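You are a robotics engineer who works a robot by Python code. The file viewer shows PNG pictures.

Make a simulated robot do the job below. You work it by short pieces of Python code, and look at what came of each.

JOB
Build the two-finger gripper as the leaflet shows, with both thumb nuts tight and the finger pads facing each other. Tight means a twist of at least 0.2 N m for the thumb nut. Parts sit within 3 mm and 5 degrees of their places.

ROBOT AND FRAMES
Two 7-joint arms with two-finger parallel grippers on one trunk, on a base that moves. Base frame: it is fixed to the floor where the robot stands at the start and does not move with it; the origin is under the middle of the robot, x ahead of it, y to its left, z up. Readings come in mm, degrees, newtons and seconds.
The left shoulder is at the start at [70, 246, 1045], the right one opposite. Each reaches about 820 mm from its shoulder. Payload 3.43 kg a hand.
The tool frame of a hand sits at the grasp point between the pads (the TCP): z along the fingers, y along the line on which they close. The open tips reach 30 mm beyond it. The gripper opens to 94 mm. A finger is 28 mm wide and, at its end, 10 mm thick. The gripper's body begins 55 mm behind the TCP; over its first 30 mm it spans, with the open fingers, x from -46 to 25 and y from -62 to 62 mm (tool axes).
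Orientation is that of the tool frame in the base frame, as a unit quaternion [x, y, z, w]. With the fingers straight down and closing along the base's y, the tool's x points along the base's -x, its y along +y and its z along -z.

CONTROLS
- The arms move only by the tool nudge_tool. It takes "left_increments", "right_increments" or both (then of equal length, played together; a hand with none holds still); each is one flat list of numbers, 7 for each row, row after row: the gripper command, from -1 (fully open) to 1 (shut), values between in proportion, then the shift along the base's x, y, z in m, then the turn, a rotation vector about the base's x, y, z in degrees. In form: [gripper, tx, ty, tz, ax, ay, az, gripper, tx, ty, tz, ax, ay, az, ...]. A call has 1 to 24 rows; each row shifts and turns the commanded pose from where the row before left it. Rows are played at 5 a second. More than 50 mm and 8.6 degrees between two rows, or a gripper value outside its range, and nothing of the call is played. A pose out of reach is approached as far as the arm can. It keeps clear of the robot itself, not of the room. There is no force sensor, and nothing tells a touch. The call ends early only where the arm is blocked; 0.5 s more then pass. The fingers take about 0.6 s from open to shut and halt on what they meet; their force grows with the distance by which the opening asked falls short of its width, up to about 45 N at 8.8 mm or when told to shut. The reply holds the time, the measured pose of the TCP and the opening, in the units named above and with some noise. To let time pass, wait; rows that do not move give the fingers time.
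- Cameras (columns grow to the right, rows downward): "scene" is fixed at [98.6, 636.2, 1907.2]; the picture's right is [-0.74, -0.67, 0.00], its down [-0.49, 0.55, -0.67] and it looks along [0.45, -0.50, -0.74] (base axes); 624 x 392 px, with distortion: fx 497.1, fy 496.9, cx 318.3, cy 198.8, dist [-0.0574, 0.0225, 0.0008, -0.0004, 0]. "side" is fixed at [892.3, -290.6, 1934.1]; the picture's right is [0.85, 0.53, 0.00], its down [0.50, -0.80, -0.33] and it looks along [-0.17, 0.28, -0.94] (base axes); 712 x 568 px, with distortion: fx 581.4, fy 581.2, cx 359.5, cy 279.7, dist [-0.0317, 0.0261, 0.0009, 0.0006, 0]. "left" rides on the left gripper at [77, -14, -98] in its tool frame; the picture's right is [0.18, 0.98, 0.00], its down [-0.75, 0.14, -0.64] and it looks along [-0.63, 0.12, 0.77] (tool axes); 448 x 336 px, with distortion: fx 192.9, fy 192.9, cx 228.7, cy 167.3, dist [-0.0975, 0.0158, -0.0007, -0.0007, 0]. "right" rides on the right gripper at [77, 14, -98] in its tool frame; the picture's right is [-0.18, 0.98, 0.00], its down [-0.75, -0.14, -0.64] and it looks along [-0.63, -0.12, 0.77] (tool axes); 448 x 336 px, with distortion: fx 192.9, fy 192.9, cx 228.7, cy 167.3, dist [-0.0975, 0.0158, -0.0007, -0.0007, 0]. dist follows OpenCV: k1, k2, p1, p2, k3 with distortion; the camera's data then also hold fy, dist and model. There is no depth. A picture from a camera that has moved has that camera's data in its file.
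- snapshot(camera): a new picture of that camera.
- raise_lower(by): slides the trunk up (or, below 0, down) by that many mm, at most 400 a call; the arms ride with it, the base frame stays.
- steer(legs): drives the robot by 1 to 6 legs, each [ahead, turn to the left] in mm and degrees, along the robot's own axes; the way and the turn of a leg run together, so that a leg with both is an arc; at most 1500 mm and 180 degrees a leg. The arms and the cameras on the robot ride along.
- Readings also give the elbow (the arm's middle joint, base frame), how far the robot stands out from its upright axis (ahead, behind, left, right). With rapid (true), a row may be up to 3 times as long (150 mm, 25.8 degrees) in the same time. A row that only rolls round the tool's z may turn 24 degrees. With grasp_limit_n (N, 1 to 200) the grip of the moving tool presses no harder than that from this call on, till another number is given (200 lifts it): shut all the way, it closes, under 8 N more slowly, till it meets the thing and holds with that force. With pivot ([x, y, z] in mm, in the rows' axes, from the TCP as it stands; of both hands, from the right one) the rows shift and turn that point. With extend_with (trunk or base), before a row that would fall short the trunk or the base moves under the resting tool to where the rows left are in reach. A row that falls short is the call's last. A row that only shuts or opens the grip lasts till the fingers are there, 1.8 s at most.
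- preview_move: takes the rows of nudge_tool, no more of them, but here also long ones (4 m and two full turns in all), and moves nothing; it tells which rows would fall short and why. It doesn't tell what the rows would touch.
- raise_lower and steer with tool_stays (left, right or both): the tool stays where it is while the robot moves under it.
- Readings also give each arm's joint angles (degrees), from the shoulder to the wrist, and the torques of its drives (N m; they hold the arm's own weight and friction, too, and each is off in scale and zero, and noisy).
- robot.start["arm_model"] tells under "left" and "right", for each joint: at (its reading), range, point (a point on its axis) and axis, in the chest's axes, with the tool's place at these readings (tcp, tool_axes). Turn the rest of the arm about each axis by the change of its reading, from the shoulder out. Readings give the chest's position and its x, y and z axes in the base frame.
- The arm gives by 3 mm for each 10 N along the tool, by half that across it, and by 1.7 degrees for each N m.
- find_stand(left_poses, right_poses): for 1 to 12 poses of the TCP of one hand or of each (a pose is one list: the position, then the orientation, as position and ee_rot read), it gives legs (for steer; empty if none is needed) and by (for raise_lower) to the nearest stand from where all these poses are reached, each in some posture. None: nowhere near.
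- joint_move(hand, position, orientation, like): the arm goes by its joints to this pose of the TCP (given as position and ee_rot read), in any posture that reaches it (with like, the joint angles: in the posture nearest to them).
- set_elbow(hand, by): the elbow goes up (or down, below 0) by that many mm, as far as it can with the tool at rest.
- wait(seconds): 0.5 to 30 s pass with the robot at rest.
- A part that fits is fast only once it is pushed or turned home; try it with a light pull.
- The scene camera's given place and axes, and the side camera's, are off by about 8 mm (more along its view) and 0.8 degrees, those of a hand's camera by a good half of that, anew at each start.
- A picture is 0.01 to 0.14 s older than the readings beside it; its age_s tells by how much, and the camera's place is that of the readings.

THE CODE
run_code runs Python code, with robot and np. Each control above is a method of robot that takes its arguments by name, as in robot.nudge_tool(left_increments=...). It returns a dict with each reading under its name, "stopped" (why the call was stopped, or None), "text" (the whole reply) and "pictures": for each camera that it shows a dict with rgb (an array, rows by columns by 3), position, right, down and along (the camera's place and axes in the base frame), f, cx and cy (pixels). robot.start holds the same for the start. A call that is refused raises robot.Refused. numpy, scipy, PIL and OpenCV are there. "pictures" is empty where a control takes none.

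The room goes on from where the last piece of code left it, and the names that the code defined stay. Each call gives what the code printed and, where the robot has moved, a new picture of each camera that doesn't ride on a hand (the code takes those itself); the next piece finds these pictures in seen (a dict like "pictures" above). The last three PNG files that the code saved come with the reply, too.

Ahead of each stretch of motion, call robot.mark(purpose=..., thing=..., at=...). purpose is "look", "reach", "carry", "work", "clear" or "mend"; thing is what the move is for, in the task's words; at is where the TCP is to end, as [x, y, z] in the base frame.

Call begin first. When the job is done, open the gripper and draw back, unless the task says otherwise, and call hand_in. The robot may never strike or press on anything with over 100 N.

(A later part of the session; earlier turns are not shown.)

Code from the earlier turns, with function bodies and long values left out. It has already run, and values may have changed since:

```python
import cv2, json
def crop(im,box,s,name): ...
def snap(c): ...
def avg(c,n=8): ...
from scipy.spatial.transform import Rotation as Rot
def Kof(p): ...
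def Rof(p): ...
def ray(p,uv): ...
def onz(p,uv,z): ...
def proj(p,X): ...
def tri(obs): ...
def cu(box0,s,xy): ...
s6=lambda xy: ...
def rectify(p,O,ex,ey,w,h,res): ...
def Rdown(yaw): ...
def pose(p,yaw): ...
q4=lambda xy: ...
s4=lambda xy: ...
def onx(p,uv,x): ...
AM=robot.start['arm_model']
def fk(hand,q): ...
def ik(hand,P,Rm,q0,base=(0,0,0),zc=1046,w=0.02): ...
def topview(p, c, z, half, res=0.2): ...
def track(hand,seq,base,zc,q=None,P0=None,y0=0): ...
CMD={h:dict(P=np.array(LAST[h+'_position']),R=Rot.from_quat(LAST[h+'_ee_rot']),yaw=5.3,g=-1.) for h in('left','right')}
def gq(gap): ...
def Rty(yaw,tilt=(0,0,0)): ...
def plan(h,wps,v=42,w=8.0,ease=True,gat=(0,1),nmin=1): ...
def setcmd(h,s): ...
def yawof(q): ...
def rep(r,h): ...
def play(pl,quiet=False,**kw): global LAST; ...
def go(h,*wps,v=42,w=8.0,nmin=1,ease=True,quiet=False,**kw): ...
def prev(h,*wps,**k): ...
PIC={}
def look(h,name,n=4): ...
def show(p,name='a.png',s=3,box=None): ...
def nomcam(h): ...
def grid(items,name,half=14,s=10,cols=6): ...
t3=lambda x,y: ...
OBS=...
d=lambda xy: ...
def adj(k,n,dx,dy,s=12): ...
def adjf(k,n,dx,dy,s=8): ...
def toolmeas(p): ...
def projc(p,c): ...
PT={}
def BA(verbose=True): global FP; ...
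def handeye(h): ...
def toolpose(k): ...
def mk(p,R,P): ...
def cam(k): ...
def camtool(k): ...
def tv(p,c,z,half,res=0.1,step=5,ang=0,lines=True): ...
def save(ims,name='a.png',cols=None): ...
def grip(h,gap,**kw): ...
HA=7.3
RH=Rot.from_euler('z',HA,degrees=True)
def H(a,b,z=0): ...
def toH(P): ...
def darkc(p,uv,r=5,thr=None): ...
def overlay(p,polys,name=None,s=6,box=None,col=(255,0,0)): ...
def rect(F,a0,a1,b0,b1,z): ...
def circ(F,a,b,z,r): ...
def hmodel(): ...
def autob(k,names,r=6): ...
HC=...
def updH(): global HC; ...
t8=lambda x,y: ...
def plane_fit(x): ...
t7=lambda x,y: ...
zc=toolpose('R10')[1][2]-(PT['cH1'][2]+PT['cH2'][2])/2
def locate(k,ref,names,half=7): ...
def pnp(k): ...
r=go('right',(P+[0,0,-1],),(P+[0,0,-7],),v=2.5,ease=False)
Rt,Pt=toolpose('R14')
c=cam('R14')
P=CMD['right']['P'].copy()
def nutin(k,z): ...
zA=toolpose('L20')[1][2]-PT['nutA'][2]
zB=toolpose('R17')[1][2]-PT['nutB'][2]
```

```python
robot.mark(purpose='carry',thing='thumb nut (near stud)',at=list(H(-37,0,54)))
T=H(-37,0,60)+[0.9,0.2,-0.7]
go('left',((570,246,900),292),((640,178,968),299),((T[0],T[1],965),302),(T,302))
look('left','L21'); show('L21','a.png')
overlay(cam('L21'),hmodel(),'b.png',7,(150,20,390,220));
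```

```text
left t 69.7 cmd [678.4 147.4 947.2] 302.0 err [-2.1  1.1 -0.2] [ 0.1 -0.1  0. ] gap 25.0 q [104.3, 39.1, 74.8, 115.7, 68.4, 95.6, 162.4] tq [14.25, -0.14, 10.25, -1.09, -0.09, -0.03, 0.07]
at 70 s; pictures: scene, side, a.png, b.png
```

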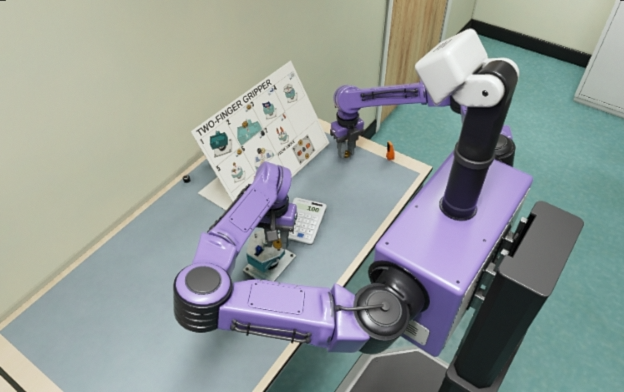

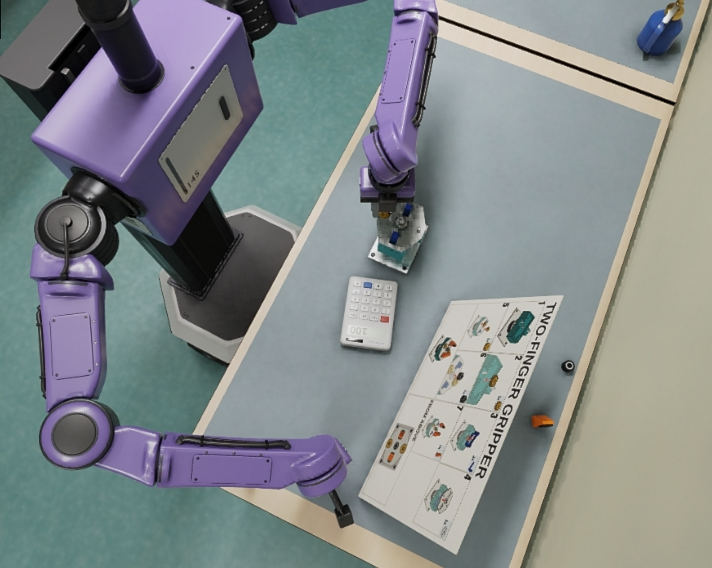

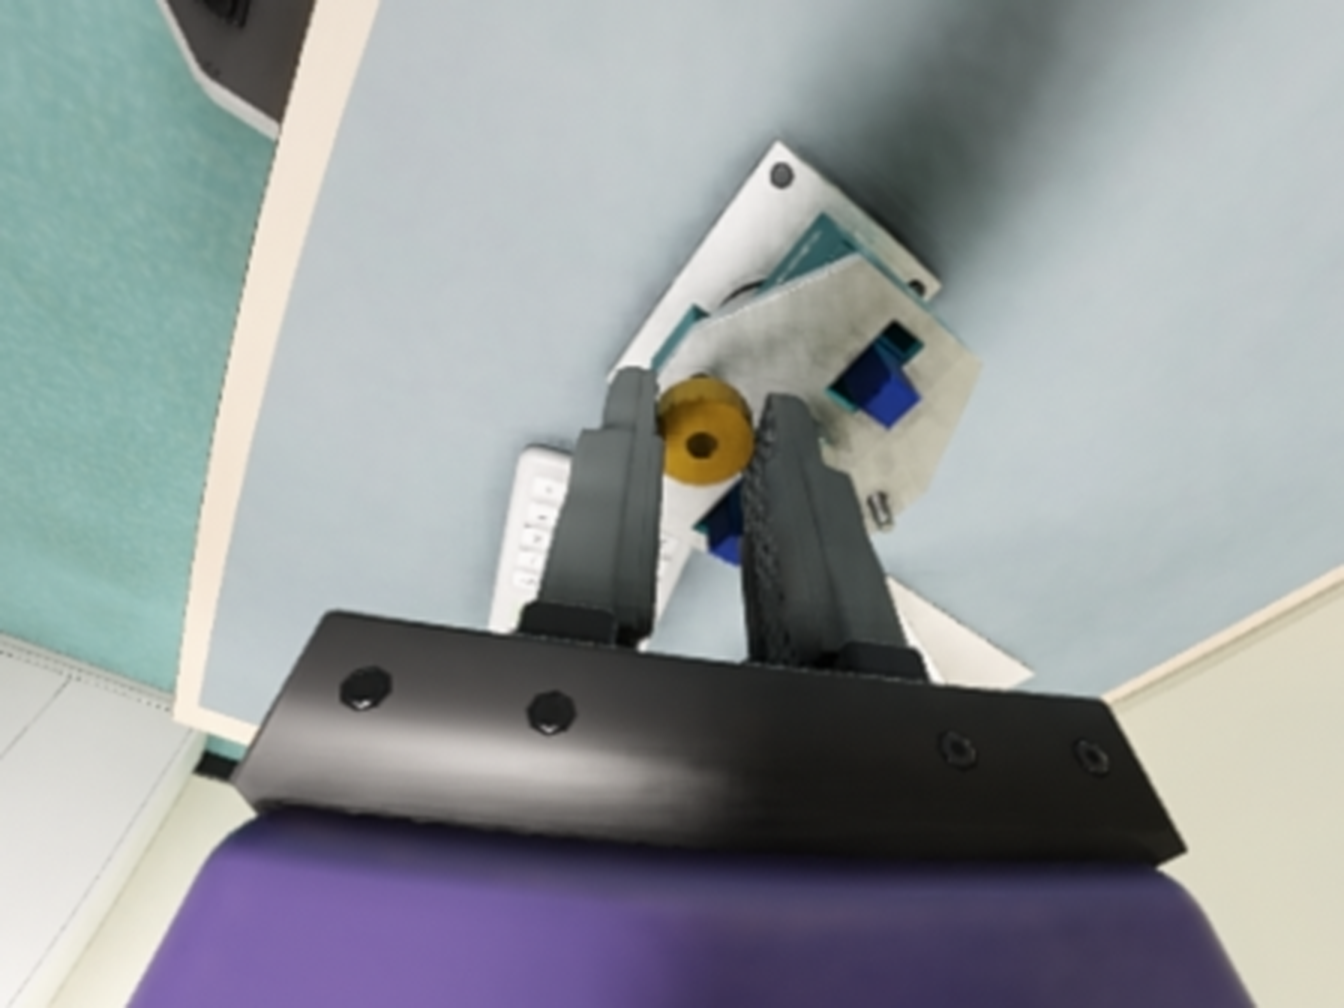

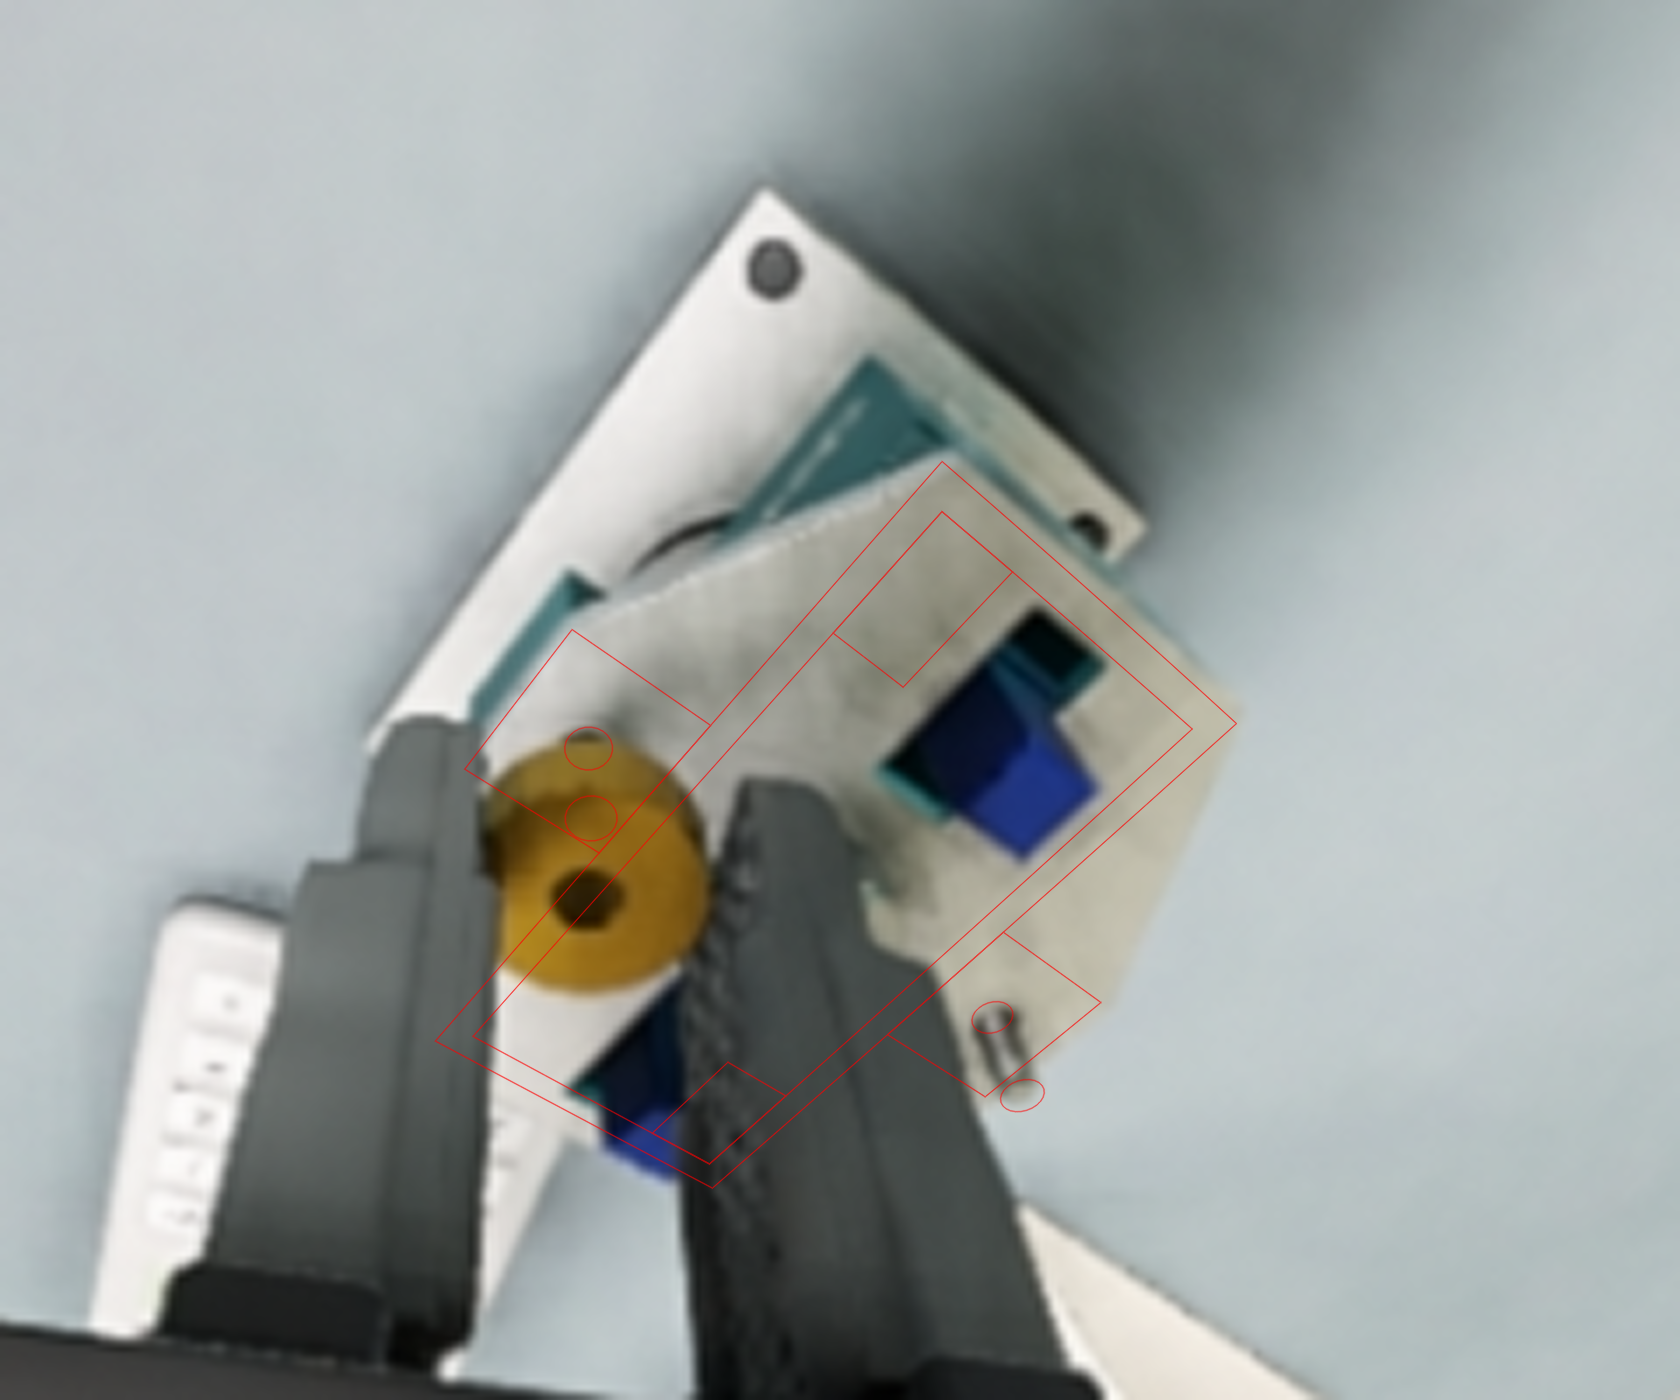

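```python
locate('R15','R12',['bFL','bFR','blue','red'],6); print(PIC['R15']['res'])
t7=lambda x,y:cu((150,20),7,(x,y))
OBS['L21']={'bNL':t7(774,269),'pNL':t7(765,182),'studF':t7(1021,1096),'tc':t3(174,720)}
pnp('L21'); print(PIC['L21']['res'])
Rt,Pt=toolpose('L21'); nA=nutin('L21',zA); print(nA,'nut',toH(Pt+Rt.apply(nA)))
save([tv(cam('R15'),HC,HC[2]+4.3,55,.12,ang=HA),tv(cam('L21'),HC,HC[2]+4.3,55,.12,ang=HA)],'a.png')
save([tv(cam('R15'),HC,HC[2]+23.5,55,.12,ang=HA),tv(cam('L21'),HC,HC[2]+23.5,55,.12,ang=HA)],'b.png')
```

```text
{'bFL': [0.1, -0.0], 'bFR': [-0.1, 0.0], 'blue': [0.2, -0.2], 'red': [-0.3, -0.0]}
{'bNL': [0.3, 0.0], 'pNL': [-0.1, 0.3], 'studF': [-0.0, -0.3], 'tc': [-0.0, 0.3]}
[-0.41 -0.16 23.47] nut [-37.13   0.27  35.33]
at 70 s; pictures: a.png, b.png
```

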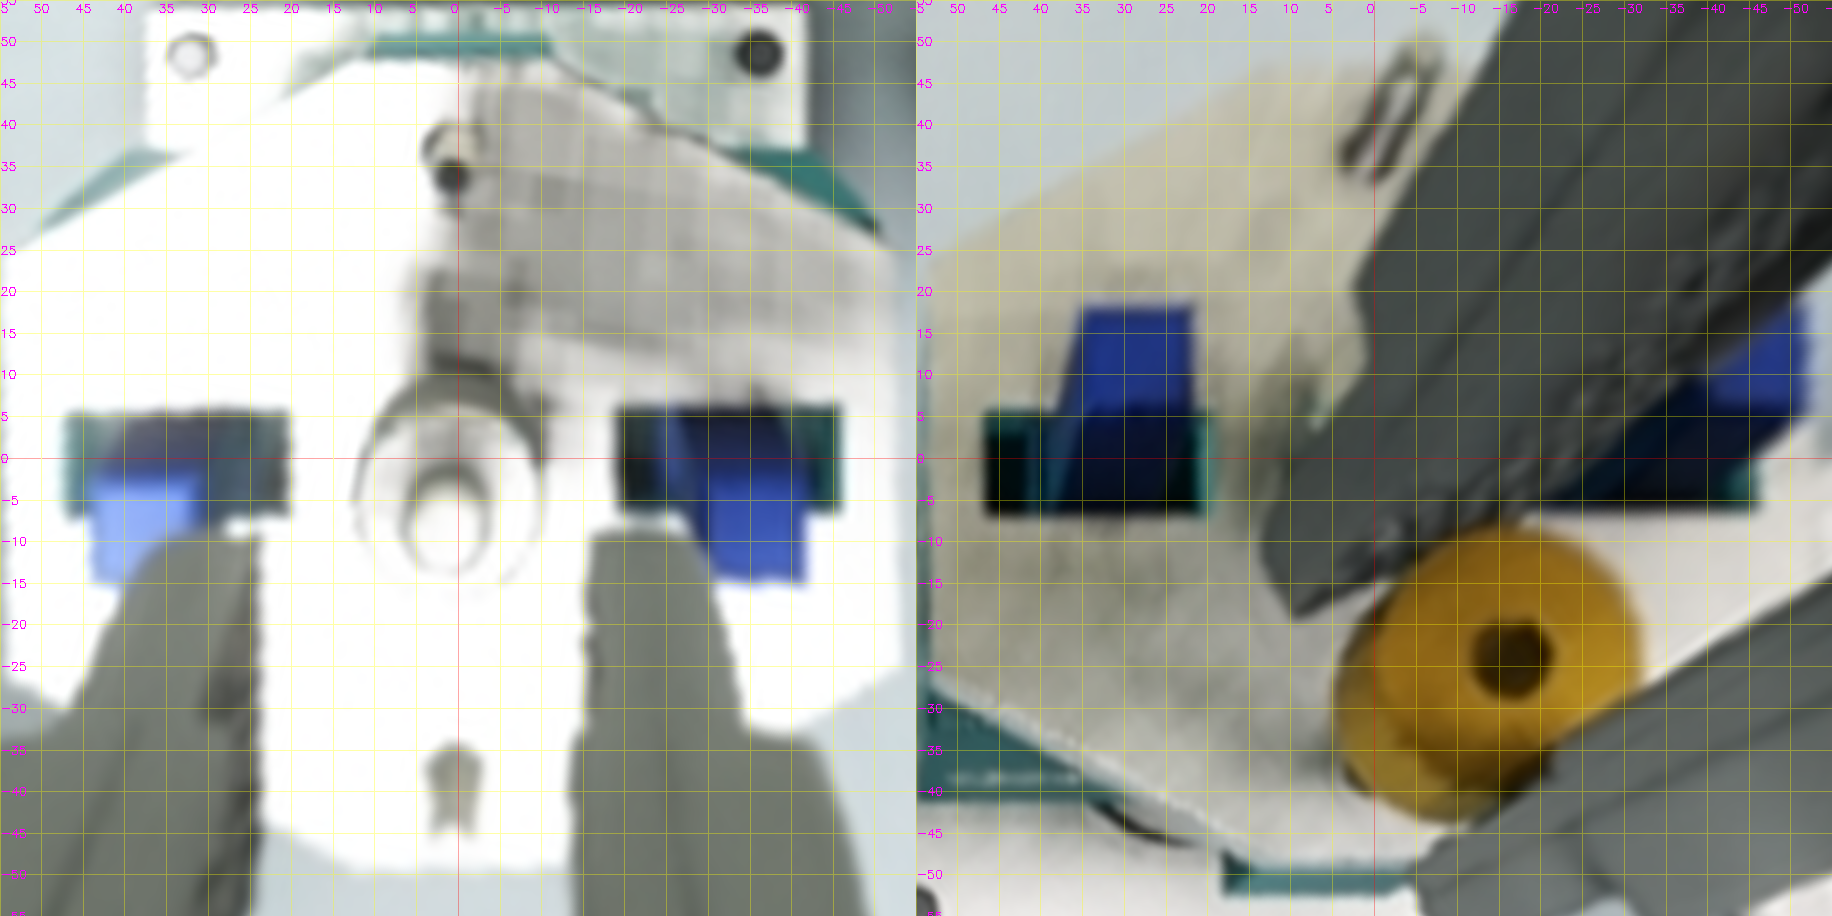

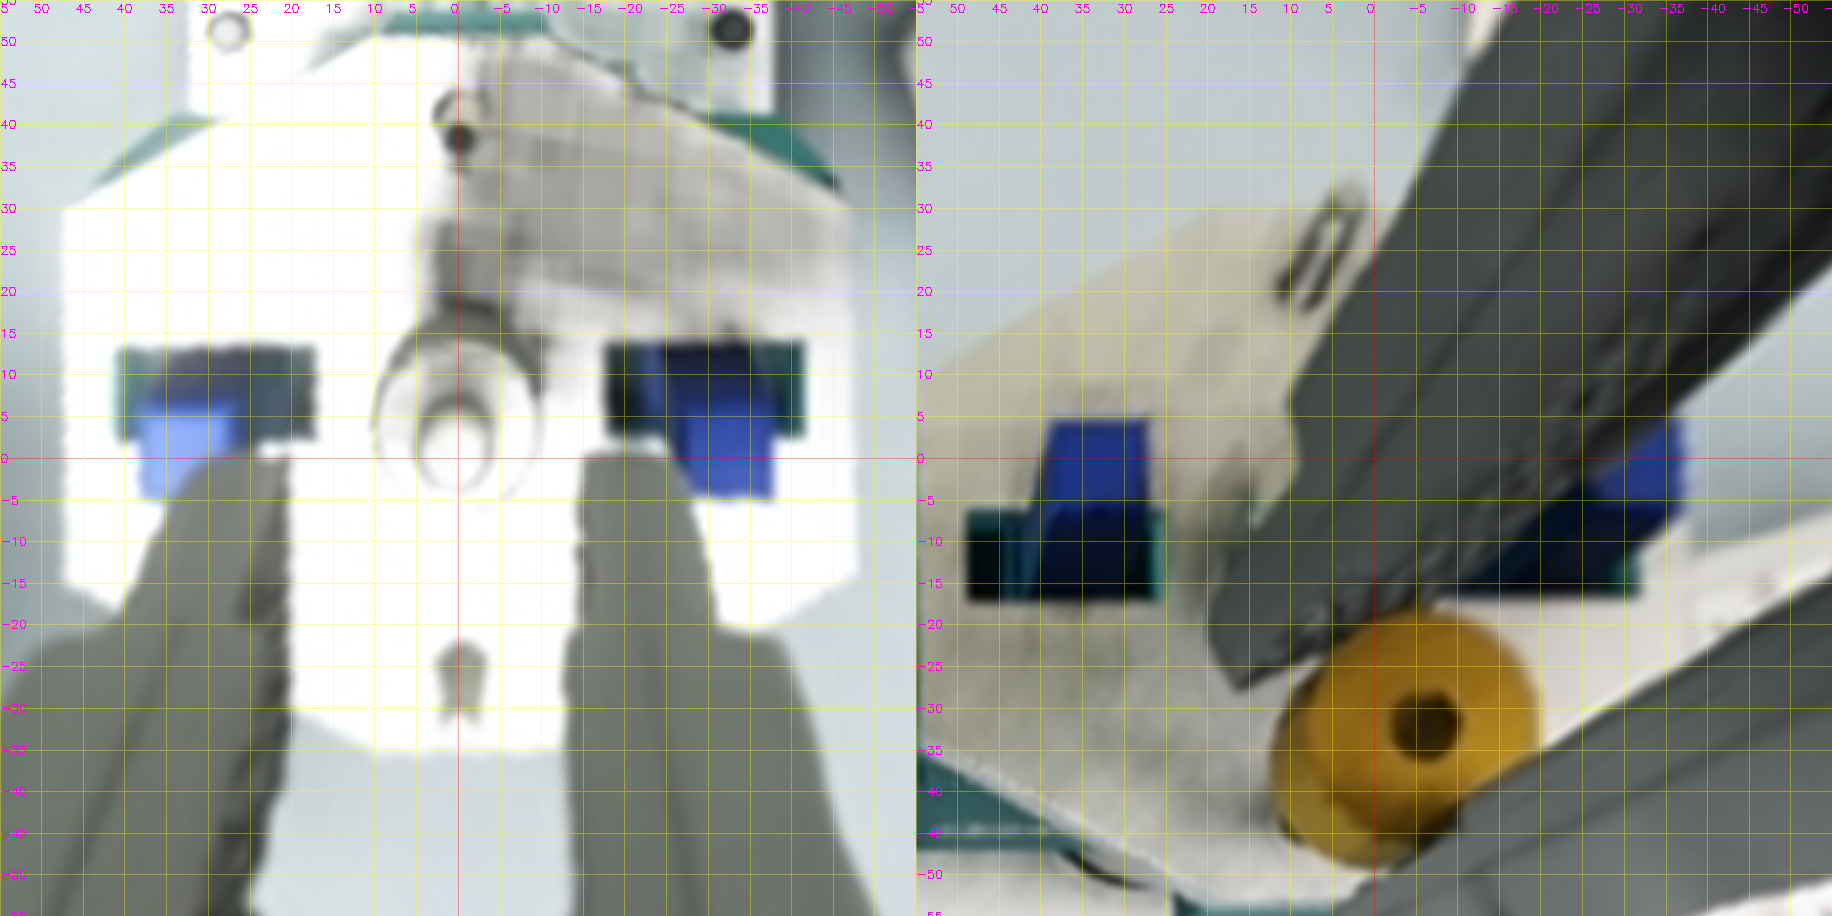

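```python
P=CMD['left']['P']+RH.apply([0.1,-0.25,0])
go('left',(P+[0,0,-7.5],),v=2.5,ease=False)
look('left','L22')
PT['slotA']=H(-6.9,46.9,4.3);PT['slotB']=H(5.8,46.9,4.3);PT['slotC']=H(-6.9,19.6,4.3)
locate('L22','L21',['bNL','slotA','slotB','slotC'],5); print(PIC['L22']['res'])
Rt,Pt=toolpose('L22'); n=nutin('L22',zA); print(n,'nut',toH(Pt+Rt.apply(n)))
show('L22','a.png',6,(170,60,340,200))
```

```text
left t 70.8 cmd [678.5 147.2 939.7] 302.0 err [-1.1 -0.2  0.3] [ 0.1 -0.1  0. ] gap 25.0 q [103.5, 38.9, 74.3, 115.4, 67.8, 94.8, 162.7] tq [14.21, -1.01, 10.49, -0.7, -0.14, -0.04, 0.15] 
{'bNL': [0.1, 0.3], 'slotA': [-0.1, -0.1], 'slotB': [0.0, 0.0], 'slotC': [0.0, -0.1]}
[-0.45 -0.09 23.47] nut [-36.48  -0.16  28.86]
at 71 s; pictures: scene, side, a.png
```

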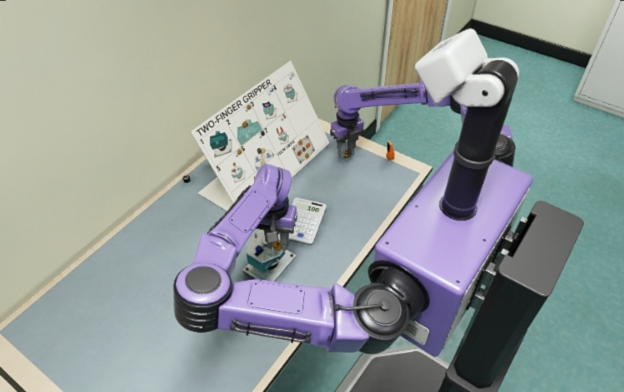

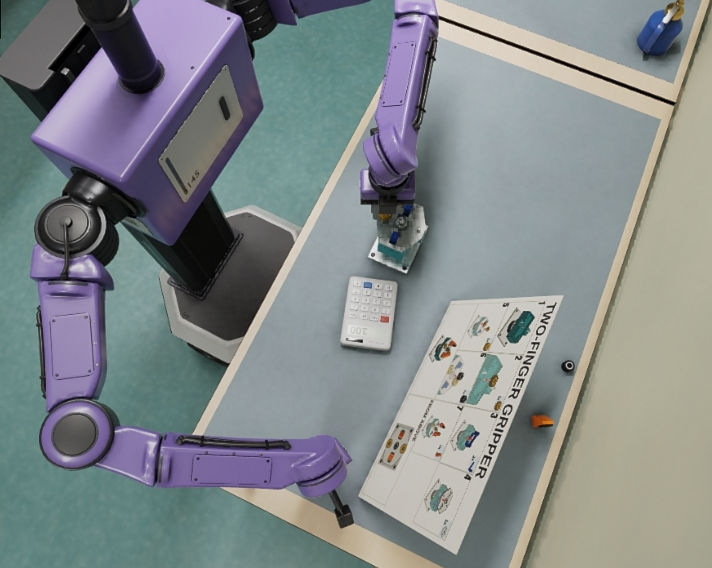

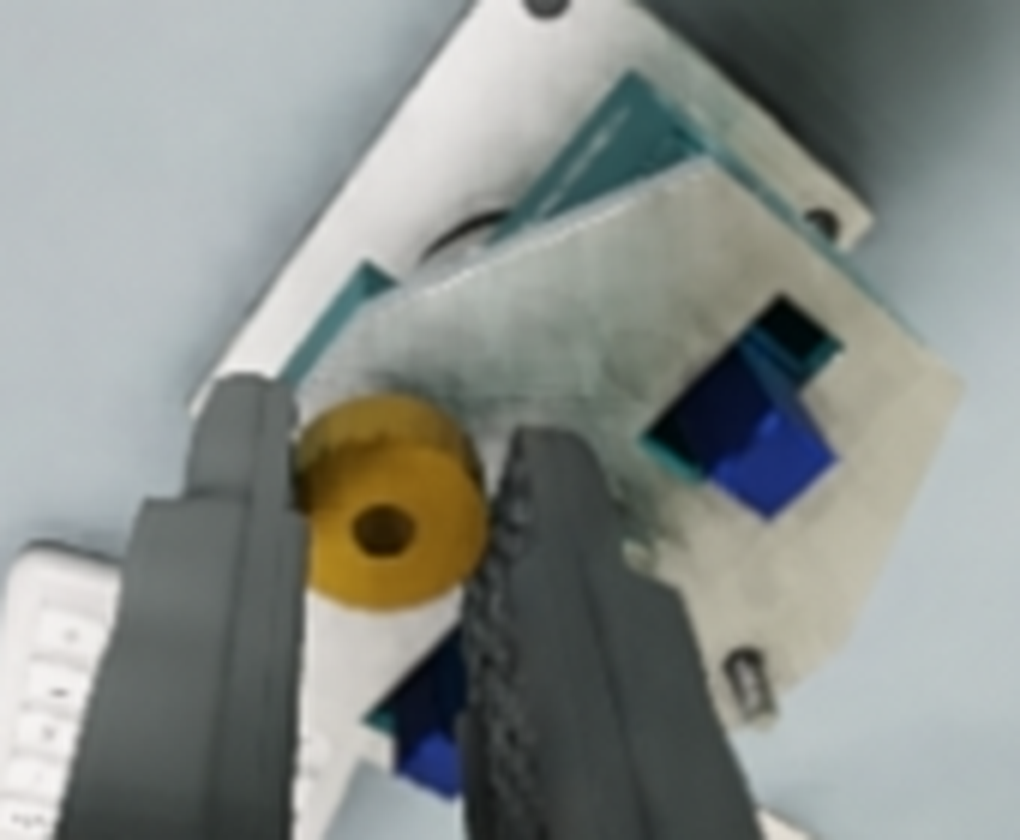

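```python
def force(h,r,r0):
    q=r[h+'_joint angles']; m=AM[h]; P,R,pts=fk(h,q); Rr=np.eye(3); J=[]
    for i in range(7):
        a=np.array(m['axis'][i]);a/=np.linalg.norm(a); ax=Rr@a; J.append(np.r_[np.cross(ax,(P-pts[i])/1000),ax[2]]); Rr=Rr@Rot.from_rotvec(a*np.radians(q[i]-m['at'][i])).as_matrix()
    w=1/np.array([.4,.4,.3,.3,.07,.1,.04]); d=np.array(r[h+'_joint torques'])-r0[h+'_joint torques']
    return -np.linalg.lstsq(np.array(J)*w[:,None],d*w,rcond=None)[0]
base=PIC['L22']['read']
for i in range(3):
    r=go('left',(CMD['left']['P']+[0,0,-2.5],),v=2.5); F=force('left',r,base); print(F)
    if F[2]>3: break
look('left','L23')
locate('L23','L21',['bNL','slotA','slotB','slotC'],5); print(PIC['L23']['res'])
Rt,Pt=toolpose('L23'); n=nutin('L23',zA); print(n,'nut',toH(Pt+Rt.apply(n)))
show('L23','a.png',6,(170,60,340,200))
```

```text
left t 71.6 cmd [678.5 147.2 937.2] 302.0 err [-0.8  0.3  0.3] [ 0.  -0.2  0.1] gap 25.0 q [103.2, 38.8, 74.2, 115.4, 67.6, 94.5, 163.0] tq [14.25, -1.0, 10.57, -1.19, -0.19, -0.17, 0.08] 
[-0.53  0.23  0.04  0.06]
left t 72.0 cmd [678.5 147.2 934.7] 302.0 err [-1.  -0.4  1.4] [ 0.  -0.2  0.1] gap 25.0 q [103.0, 38.8, 74.1, 115.4, 67.5, 94.4, 163.0] tq [13.83, -0.67, 10.45, -1.05, -0.27, -0.25, 0.1] 
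[-0.95  0.4   0.98  0.04]
left t 72.3 cmd [678.5 147.2 932.2] 302.0 err [-1.1 -0.4  3.9] [ 0.  -0.2  0.1] gap 25.0 q [103.0, 38.8, 74.1, 115.4, 67.5, 94.3, 163.0] tq [12.03, -0.97, 8.89, -0.46, -0.24, -0.38, 0.14] 
[-0.99  1.46  6.27  0.01]
{'bNL': [0.3, 0.1], 'slotA': [0.1, -0.0], 'slotB': [-0.1, -0.0], 'slotC': [-0.3, -0.0]}
[-0.15 -0.16 23.47] nut [-37.38   0.08  24.47]
at 72 s; pictures: scene, side, a.png
```

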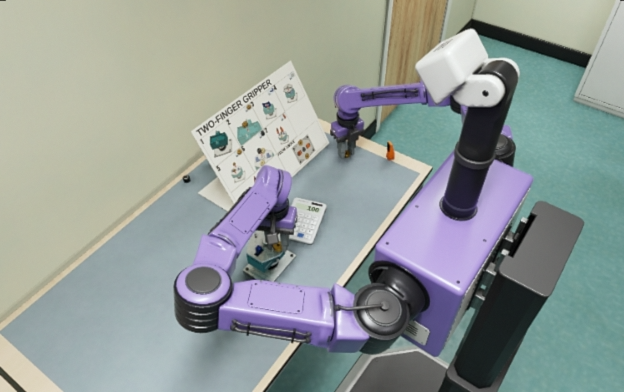

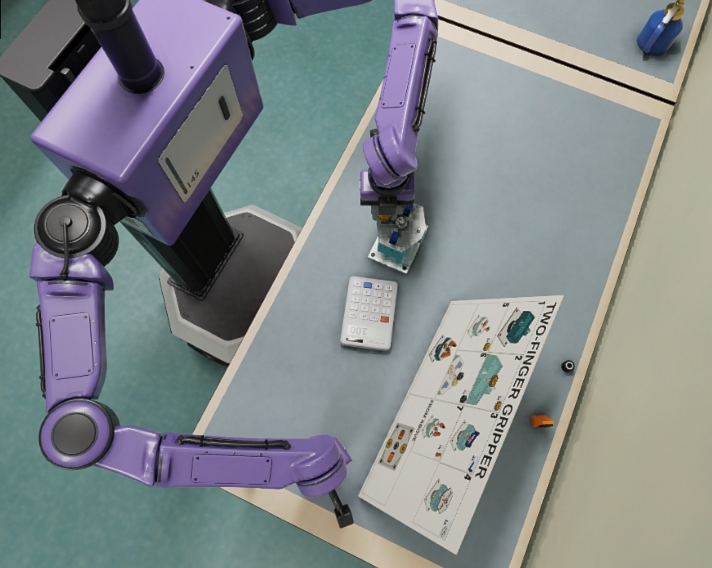

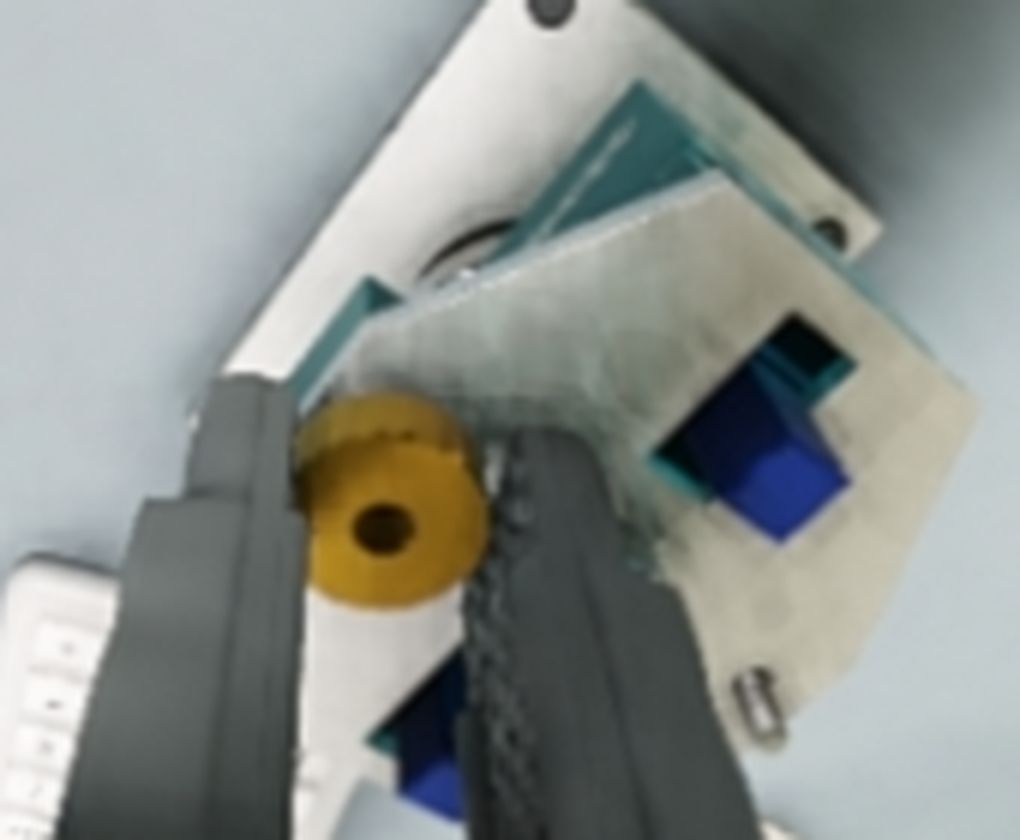

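```python
robot.mark(purpose='work',thing='thumb nut (near stud)',at=list(H(-37,0,45)))
r=go('left',(None,142),w=20); print(force('left',r,base))
look('left','L24'); print(toH(toolpose('L24')[1]), nutin('L24',zA))
show('L24','a.png')
```

```text
left t 74.7 cmd [678.5 147.2 932.2] 142.0 err [-0.3  0.2  3.4] [-0.1 -0.4  0.4] gap 25.0 q [113.2, 35.6, 63.4, 115.4, 77.7, 84.0, 6.3] tq [12.34, -0.35, 7.4, -0.64, -0.1, 0.07, 0.05] 
[ 0.25 -1.99  6.5   0.08]
[-36.6    0.59  47.79] [-0.65  0.03 23.47]
at 75 s; pictures: scene, side, a.png
```

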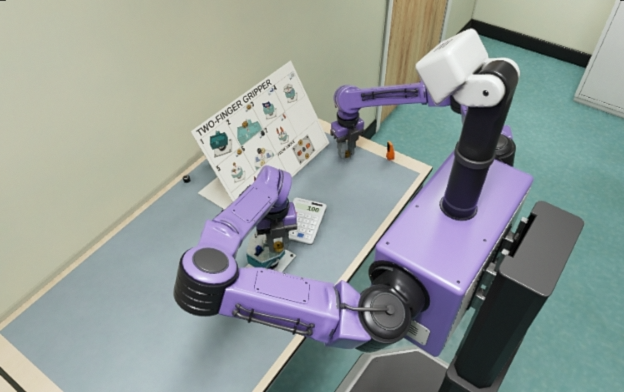

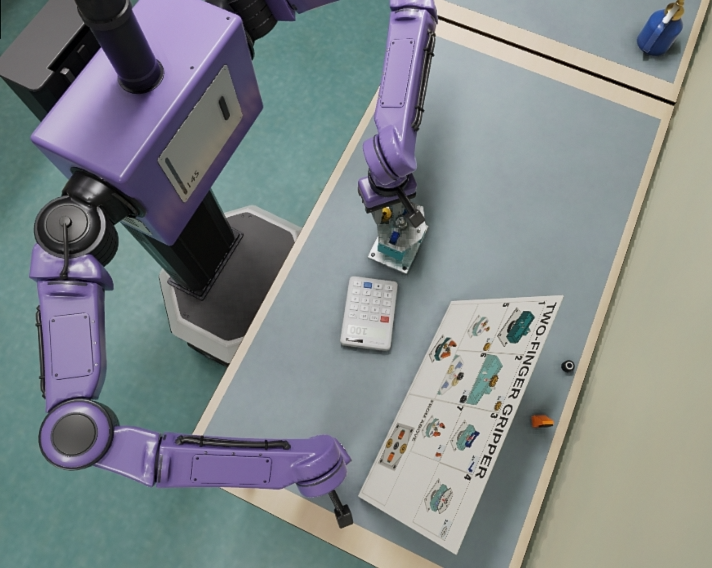

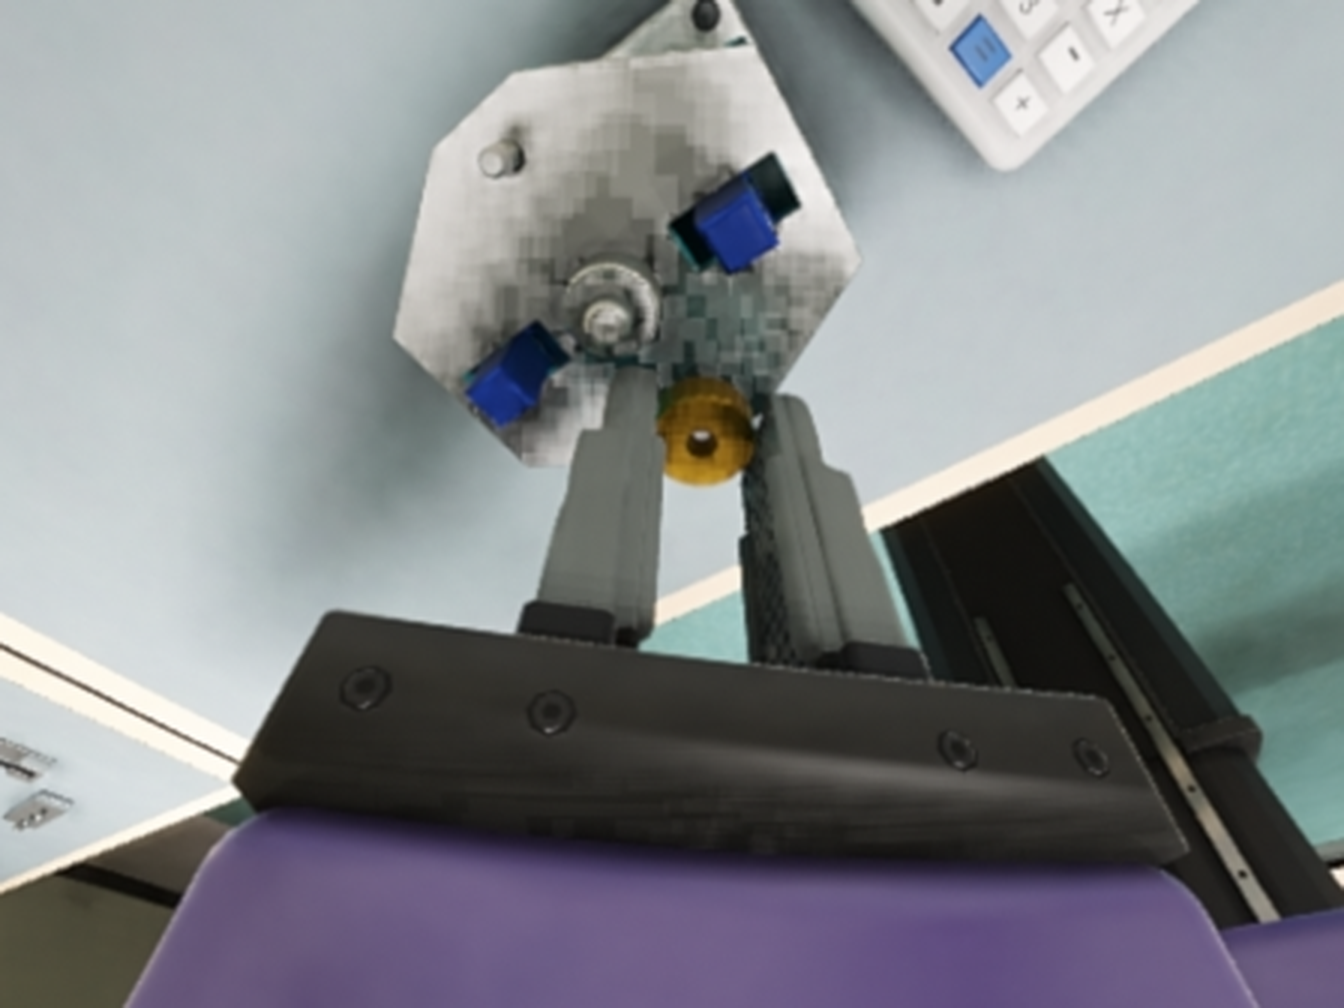

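```python
r=go('left',(None,-14),w=20); print(force('left',r,base))
look('left','L25'); print(toH(toolpose('L25')[1]), nutin('L25',zA))
show('L25','a.png')
save([tv(cam(k),HC,HC[2]+4.3,55,.12,ang=HA) for k in('L24','L25')],'b.png')
```

```text
left t 77.0 cmd [678.5 147.2 932.2] -14.0 err [-0.9 -0.3  2.4] [-0.1 -0.2  0.2] gap 25.0 q [118.7, 33.1, 57.6, 115.5, 83.9, 78.4, -149.0] tq [13.49, -1.15, 8.39, -2.31, -0.45, -0.22, 0.05] 
[-2.32 -1.09  4.46  0.06]
[-37.6    0.16  46.43] [-0.39 -0.02 23.47]
at 77 s; pictures: scene, side, a.png, b.png
```

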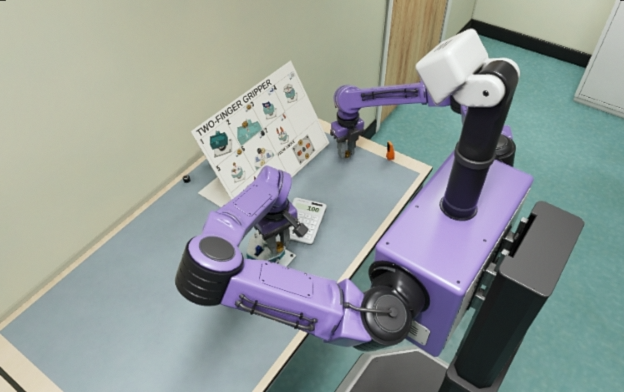

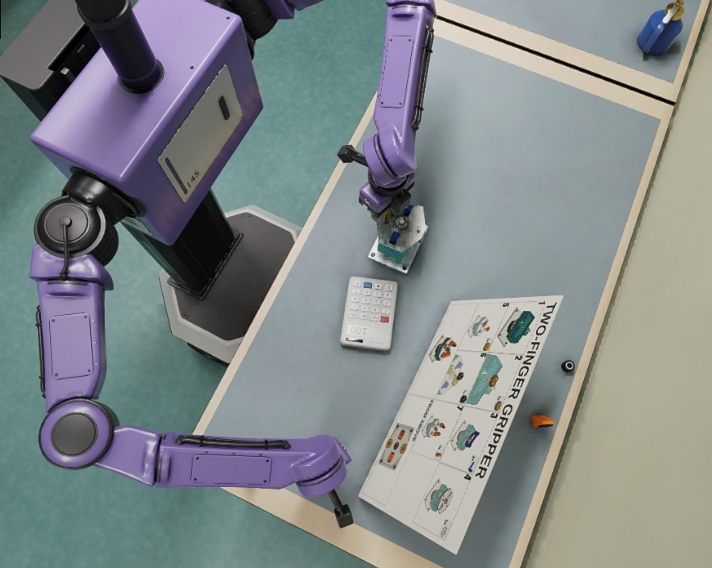

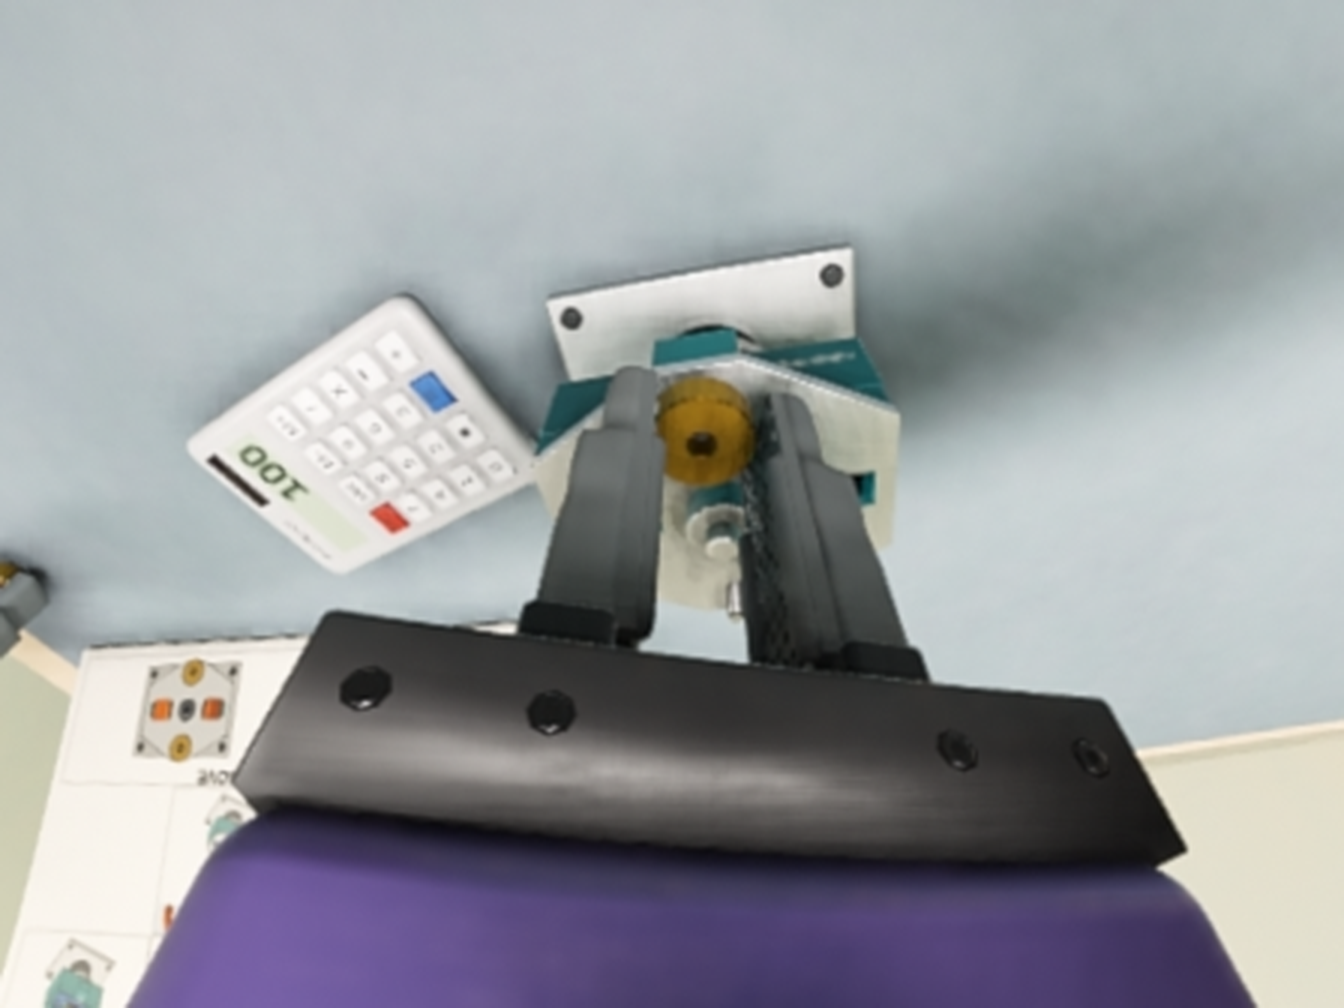

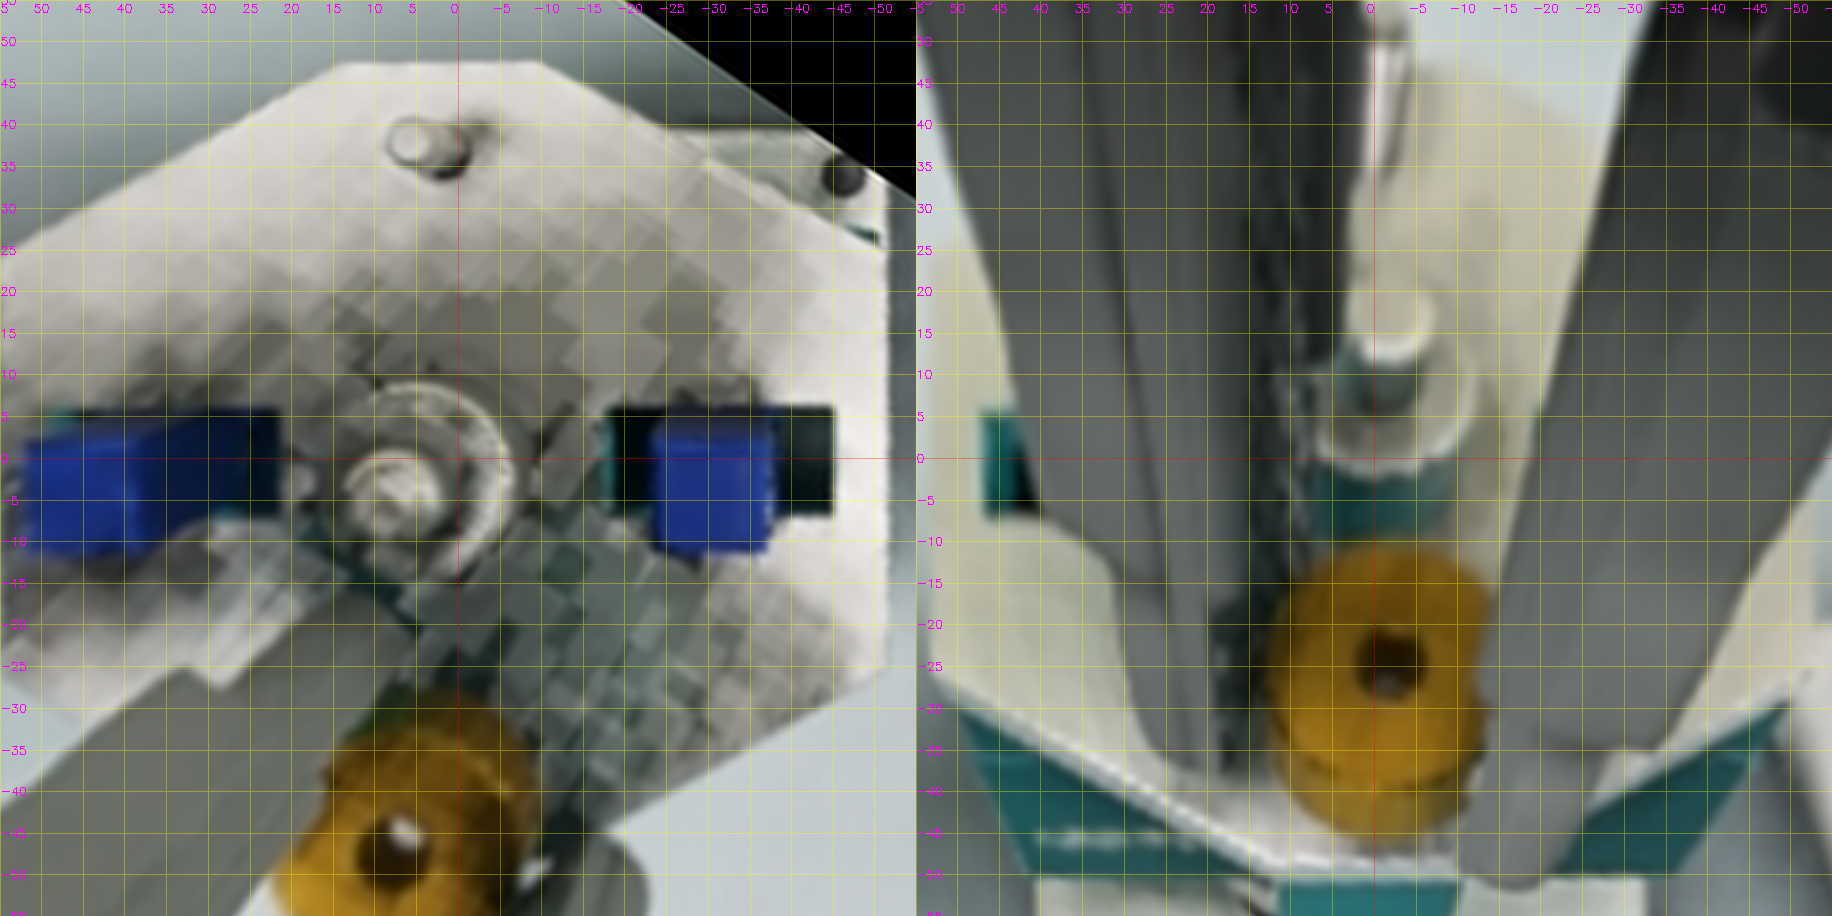

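```python
OBS['L25']={'bNR':t3(570,319),'bNL':t3(832,275),'blue':t3(433,392),'red':t3(390,517),'slotA':tuple(proj(cam('L25'),H(-7.0,47.0,4.3))[0])}
pnp('L25'); print(PIC['L25']['res'],toH(toolpose('L25')[1]))
def stroke(h,P,y1,y0,gap=31,lim=22,w=20):
    go(h,(P,None,gap),quiet=True)
    go(h,(None,y1),w=23,quiet=True)
    b=go(h,(None,None,0),quiet=True,grasp_limit_n=lim)
    r=go(h,(None,y0),w=w); print('  dz',round(r[h+'_position'][2]-b[h+'_position'][2],1),'F',force(h,r,b),'tq7',b[h+'_joint torques'][6],r[h+'_joint torques'][6],'gap',b[h+'_finger_gap'])
    return r
PN=np.array([678.3,147.2,934.0])
stroke('left',PN,302,-14)
look('left','L26'); locate('L26','L25',['bNR','bNL','blue','red','slotA'],5); print(PIC['L26']['res'],toH(toolpose('L26')[1]))
save([tv(camtool(k),(0,0),zA,25,.06) for k in('L25','L26')],'b.png')
```

```text
{'bNR': [0.3, -0.2], 'bNL': [-0.0, 0.0], 'blue': [0.1, 0.0], 'red': [0.0, 0.6], 'slotA': [-0.2, -0.1]} [-37.07   0.32  46.11]
left t 86.5 cmd [678.3 147.2 934. ] -14.0 err [-1.2  0.  -0.9] [ 0.1 -0.1 -0. ] gap 24.5 q [118.5, 32.6, 56.8, 115.4, 83.9, 77.4, -148.7] tq [15.47, -0.11, 9.66, -2.06, -0.04, 0.38, 0.04] 
  dz -1.0 F [-0.04 -3.12 -2.25 -0.01] tq7 0.06 0.04 gap 24.5
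{'bNR': [0.2, -0.2], 'bNL': [0.1, 0.2], 'blue': [0.1, 0.2], 'red': [-0.1, 0.6], 'slotA': [-0.2, -0.6]} [-36.48  -0.1   44.65]
at 87 s; pictures: scene, side, b.png
```

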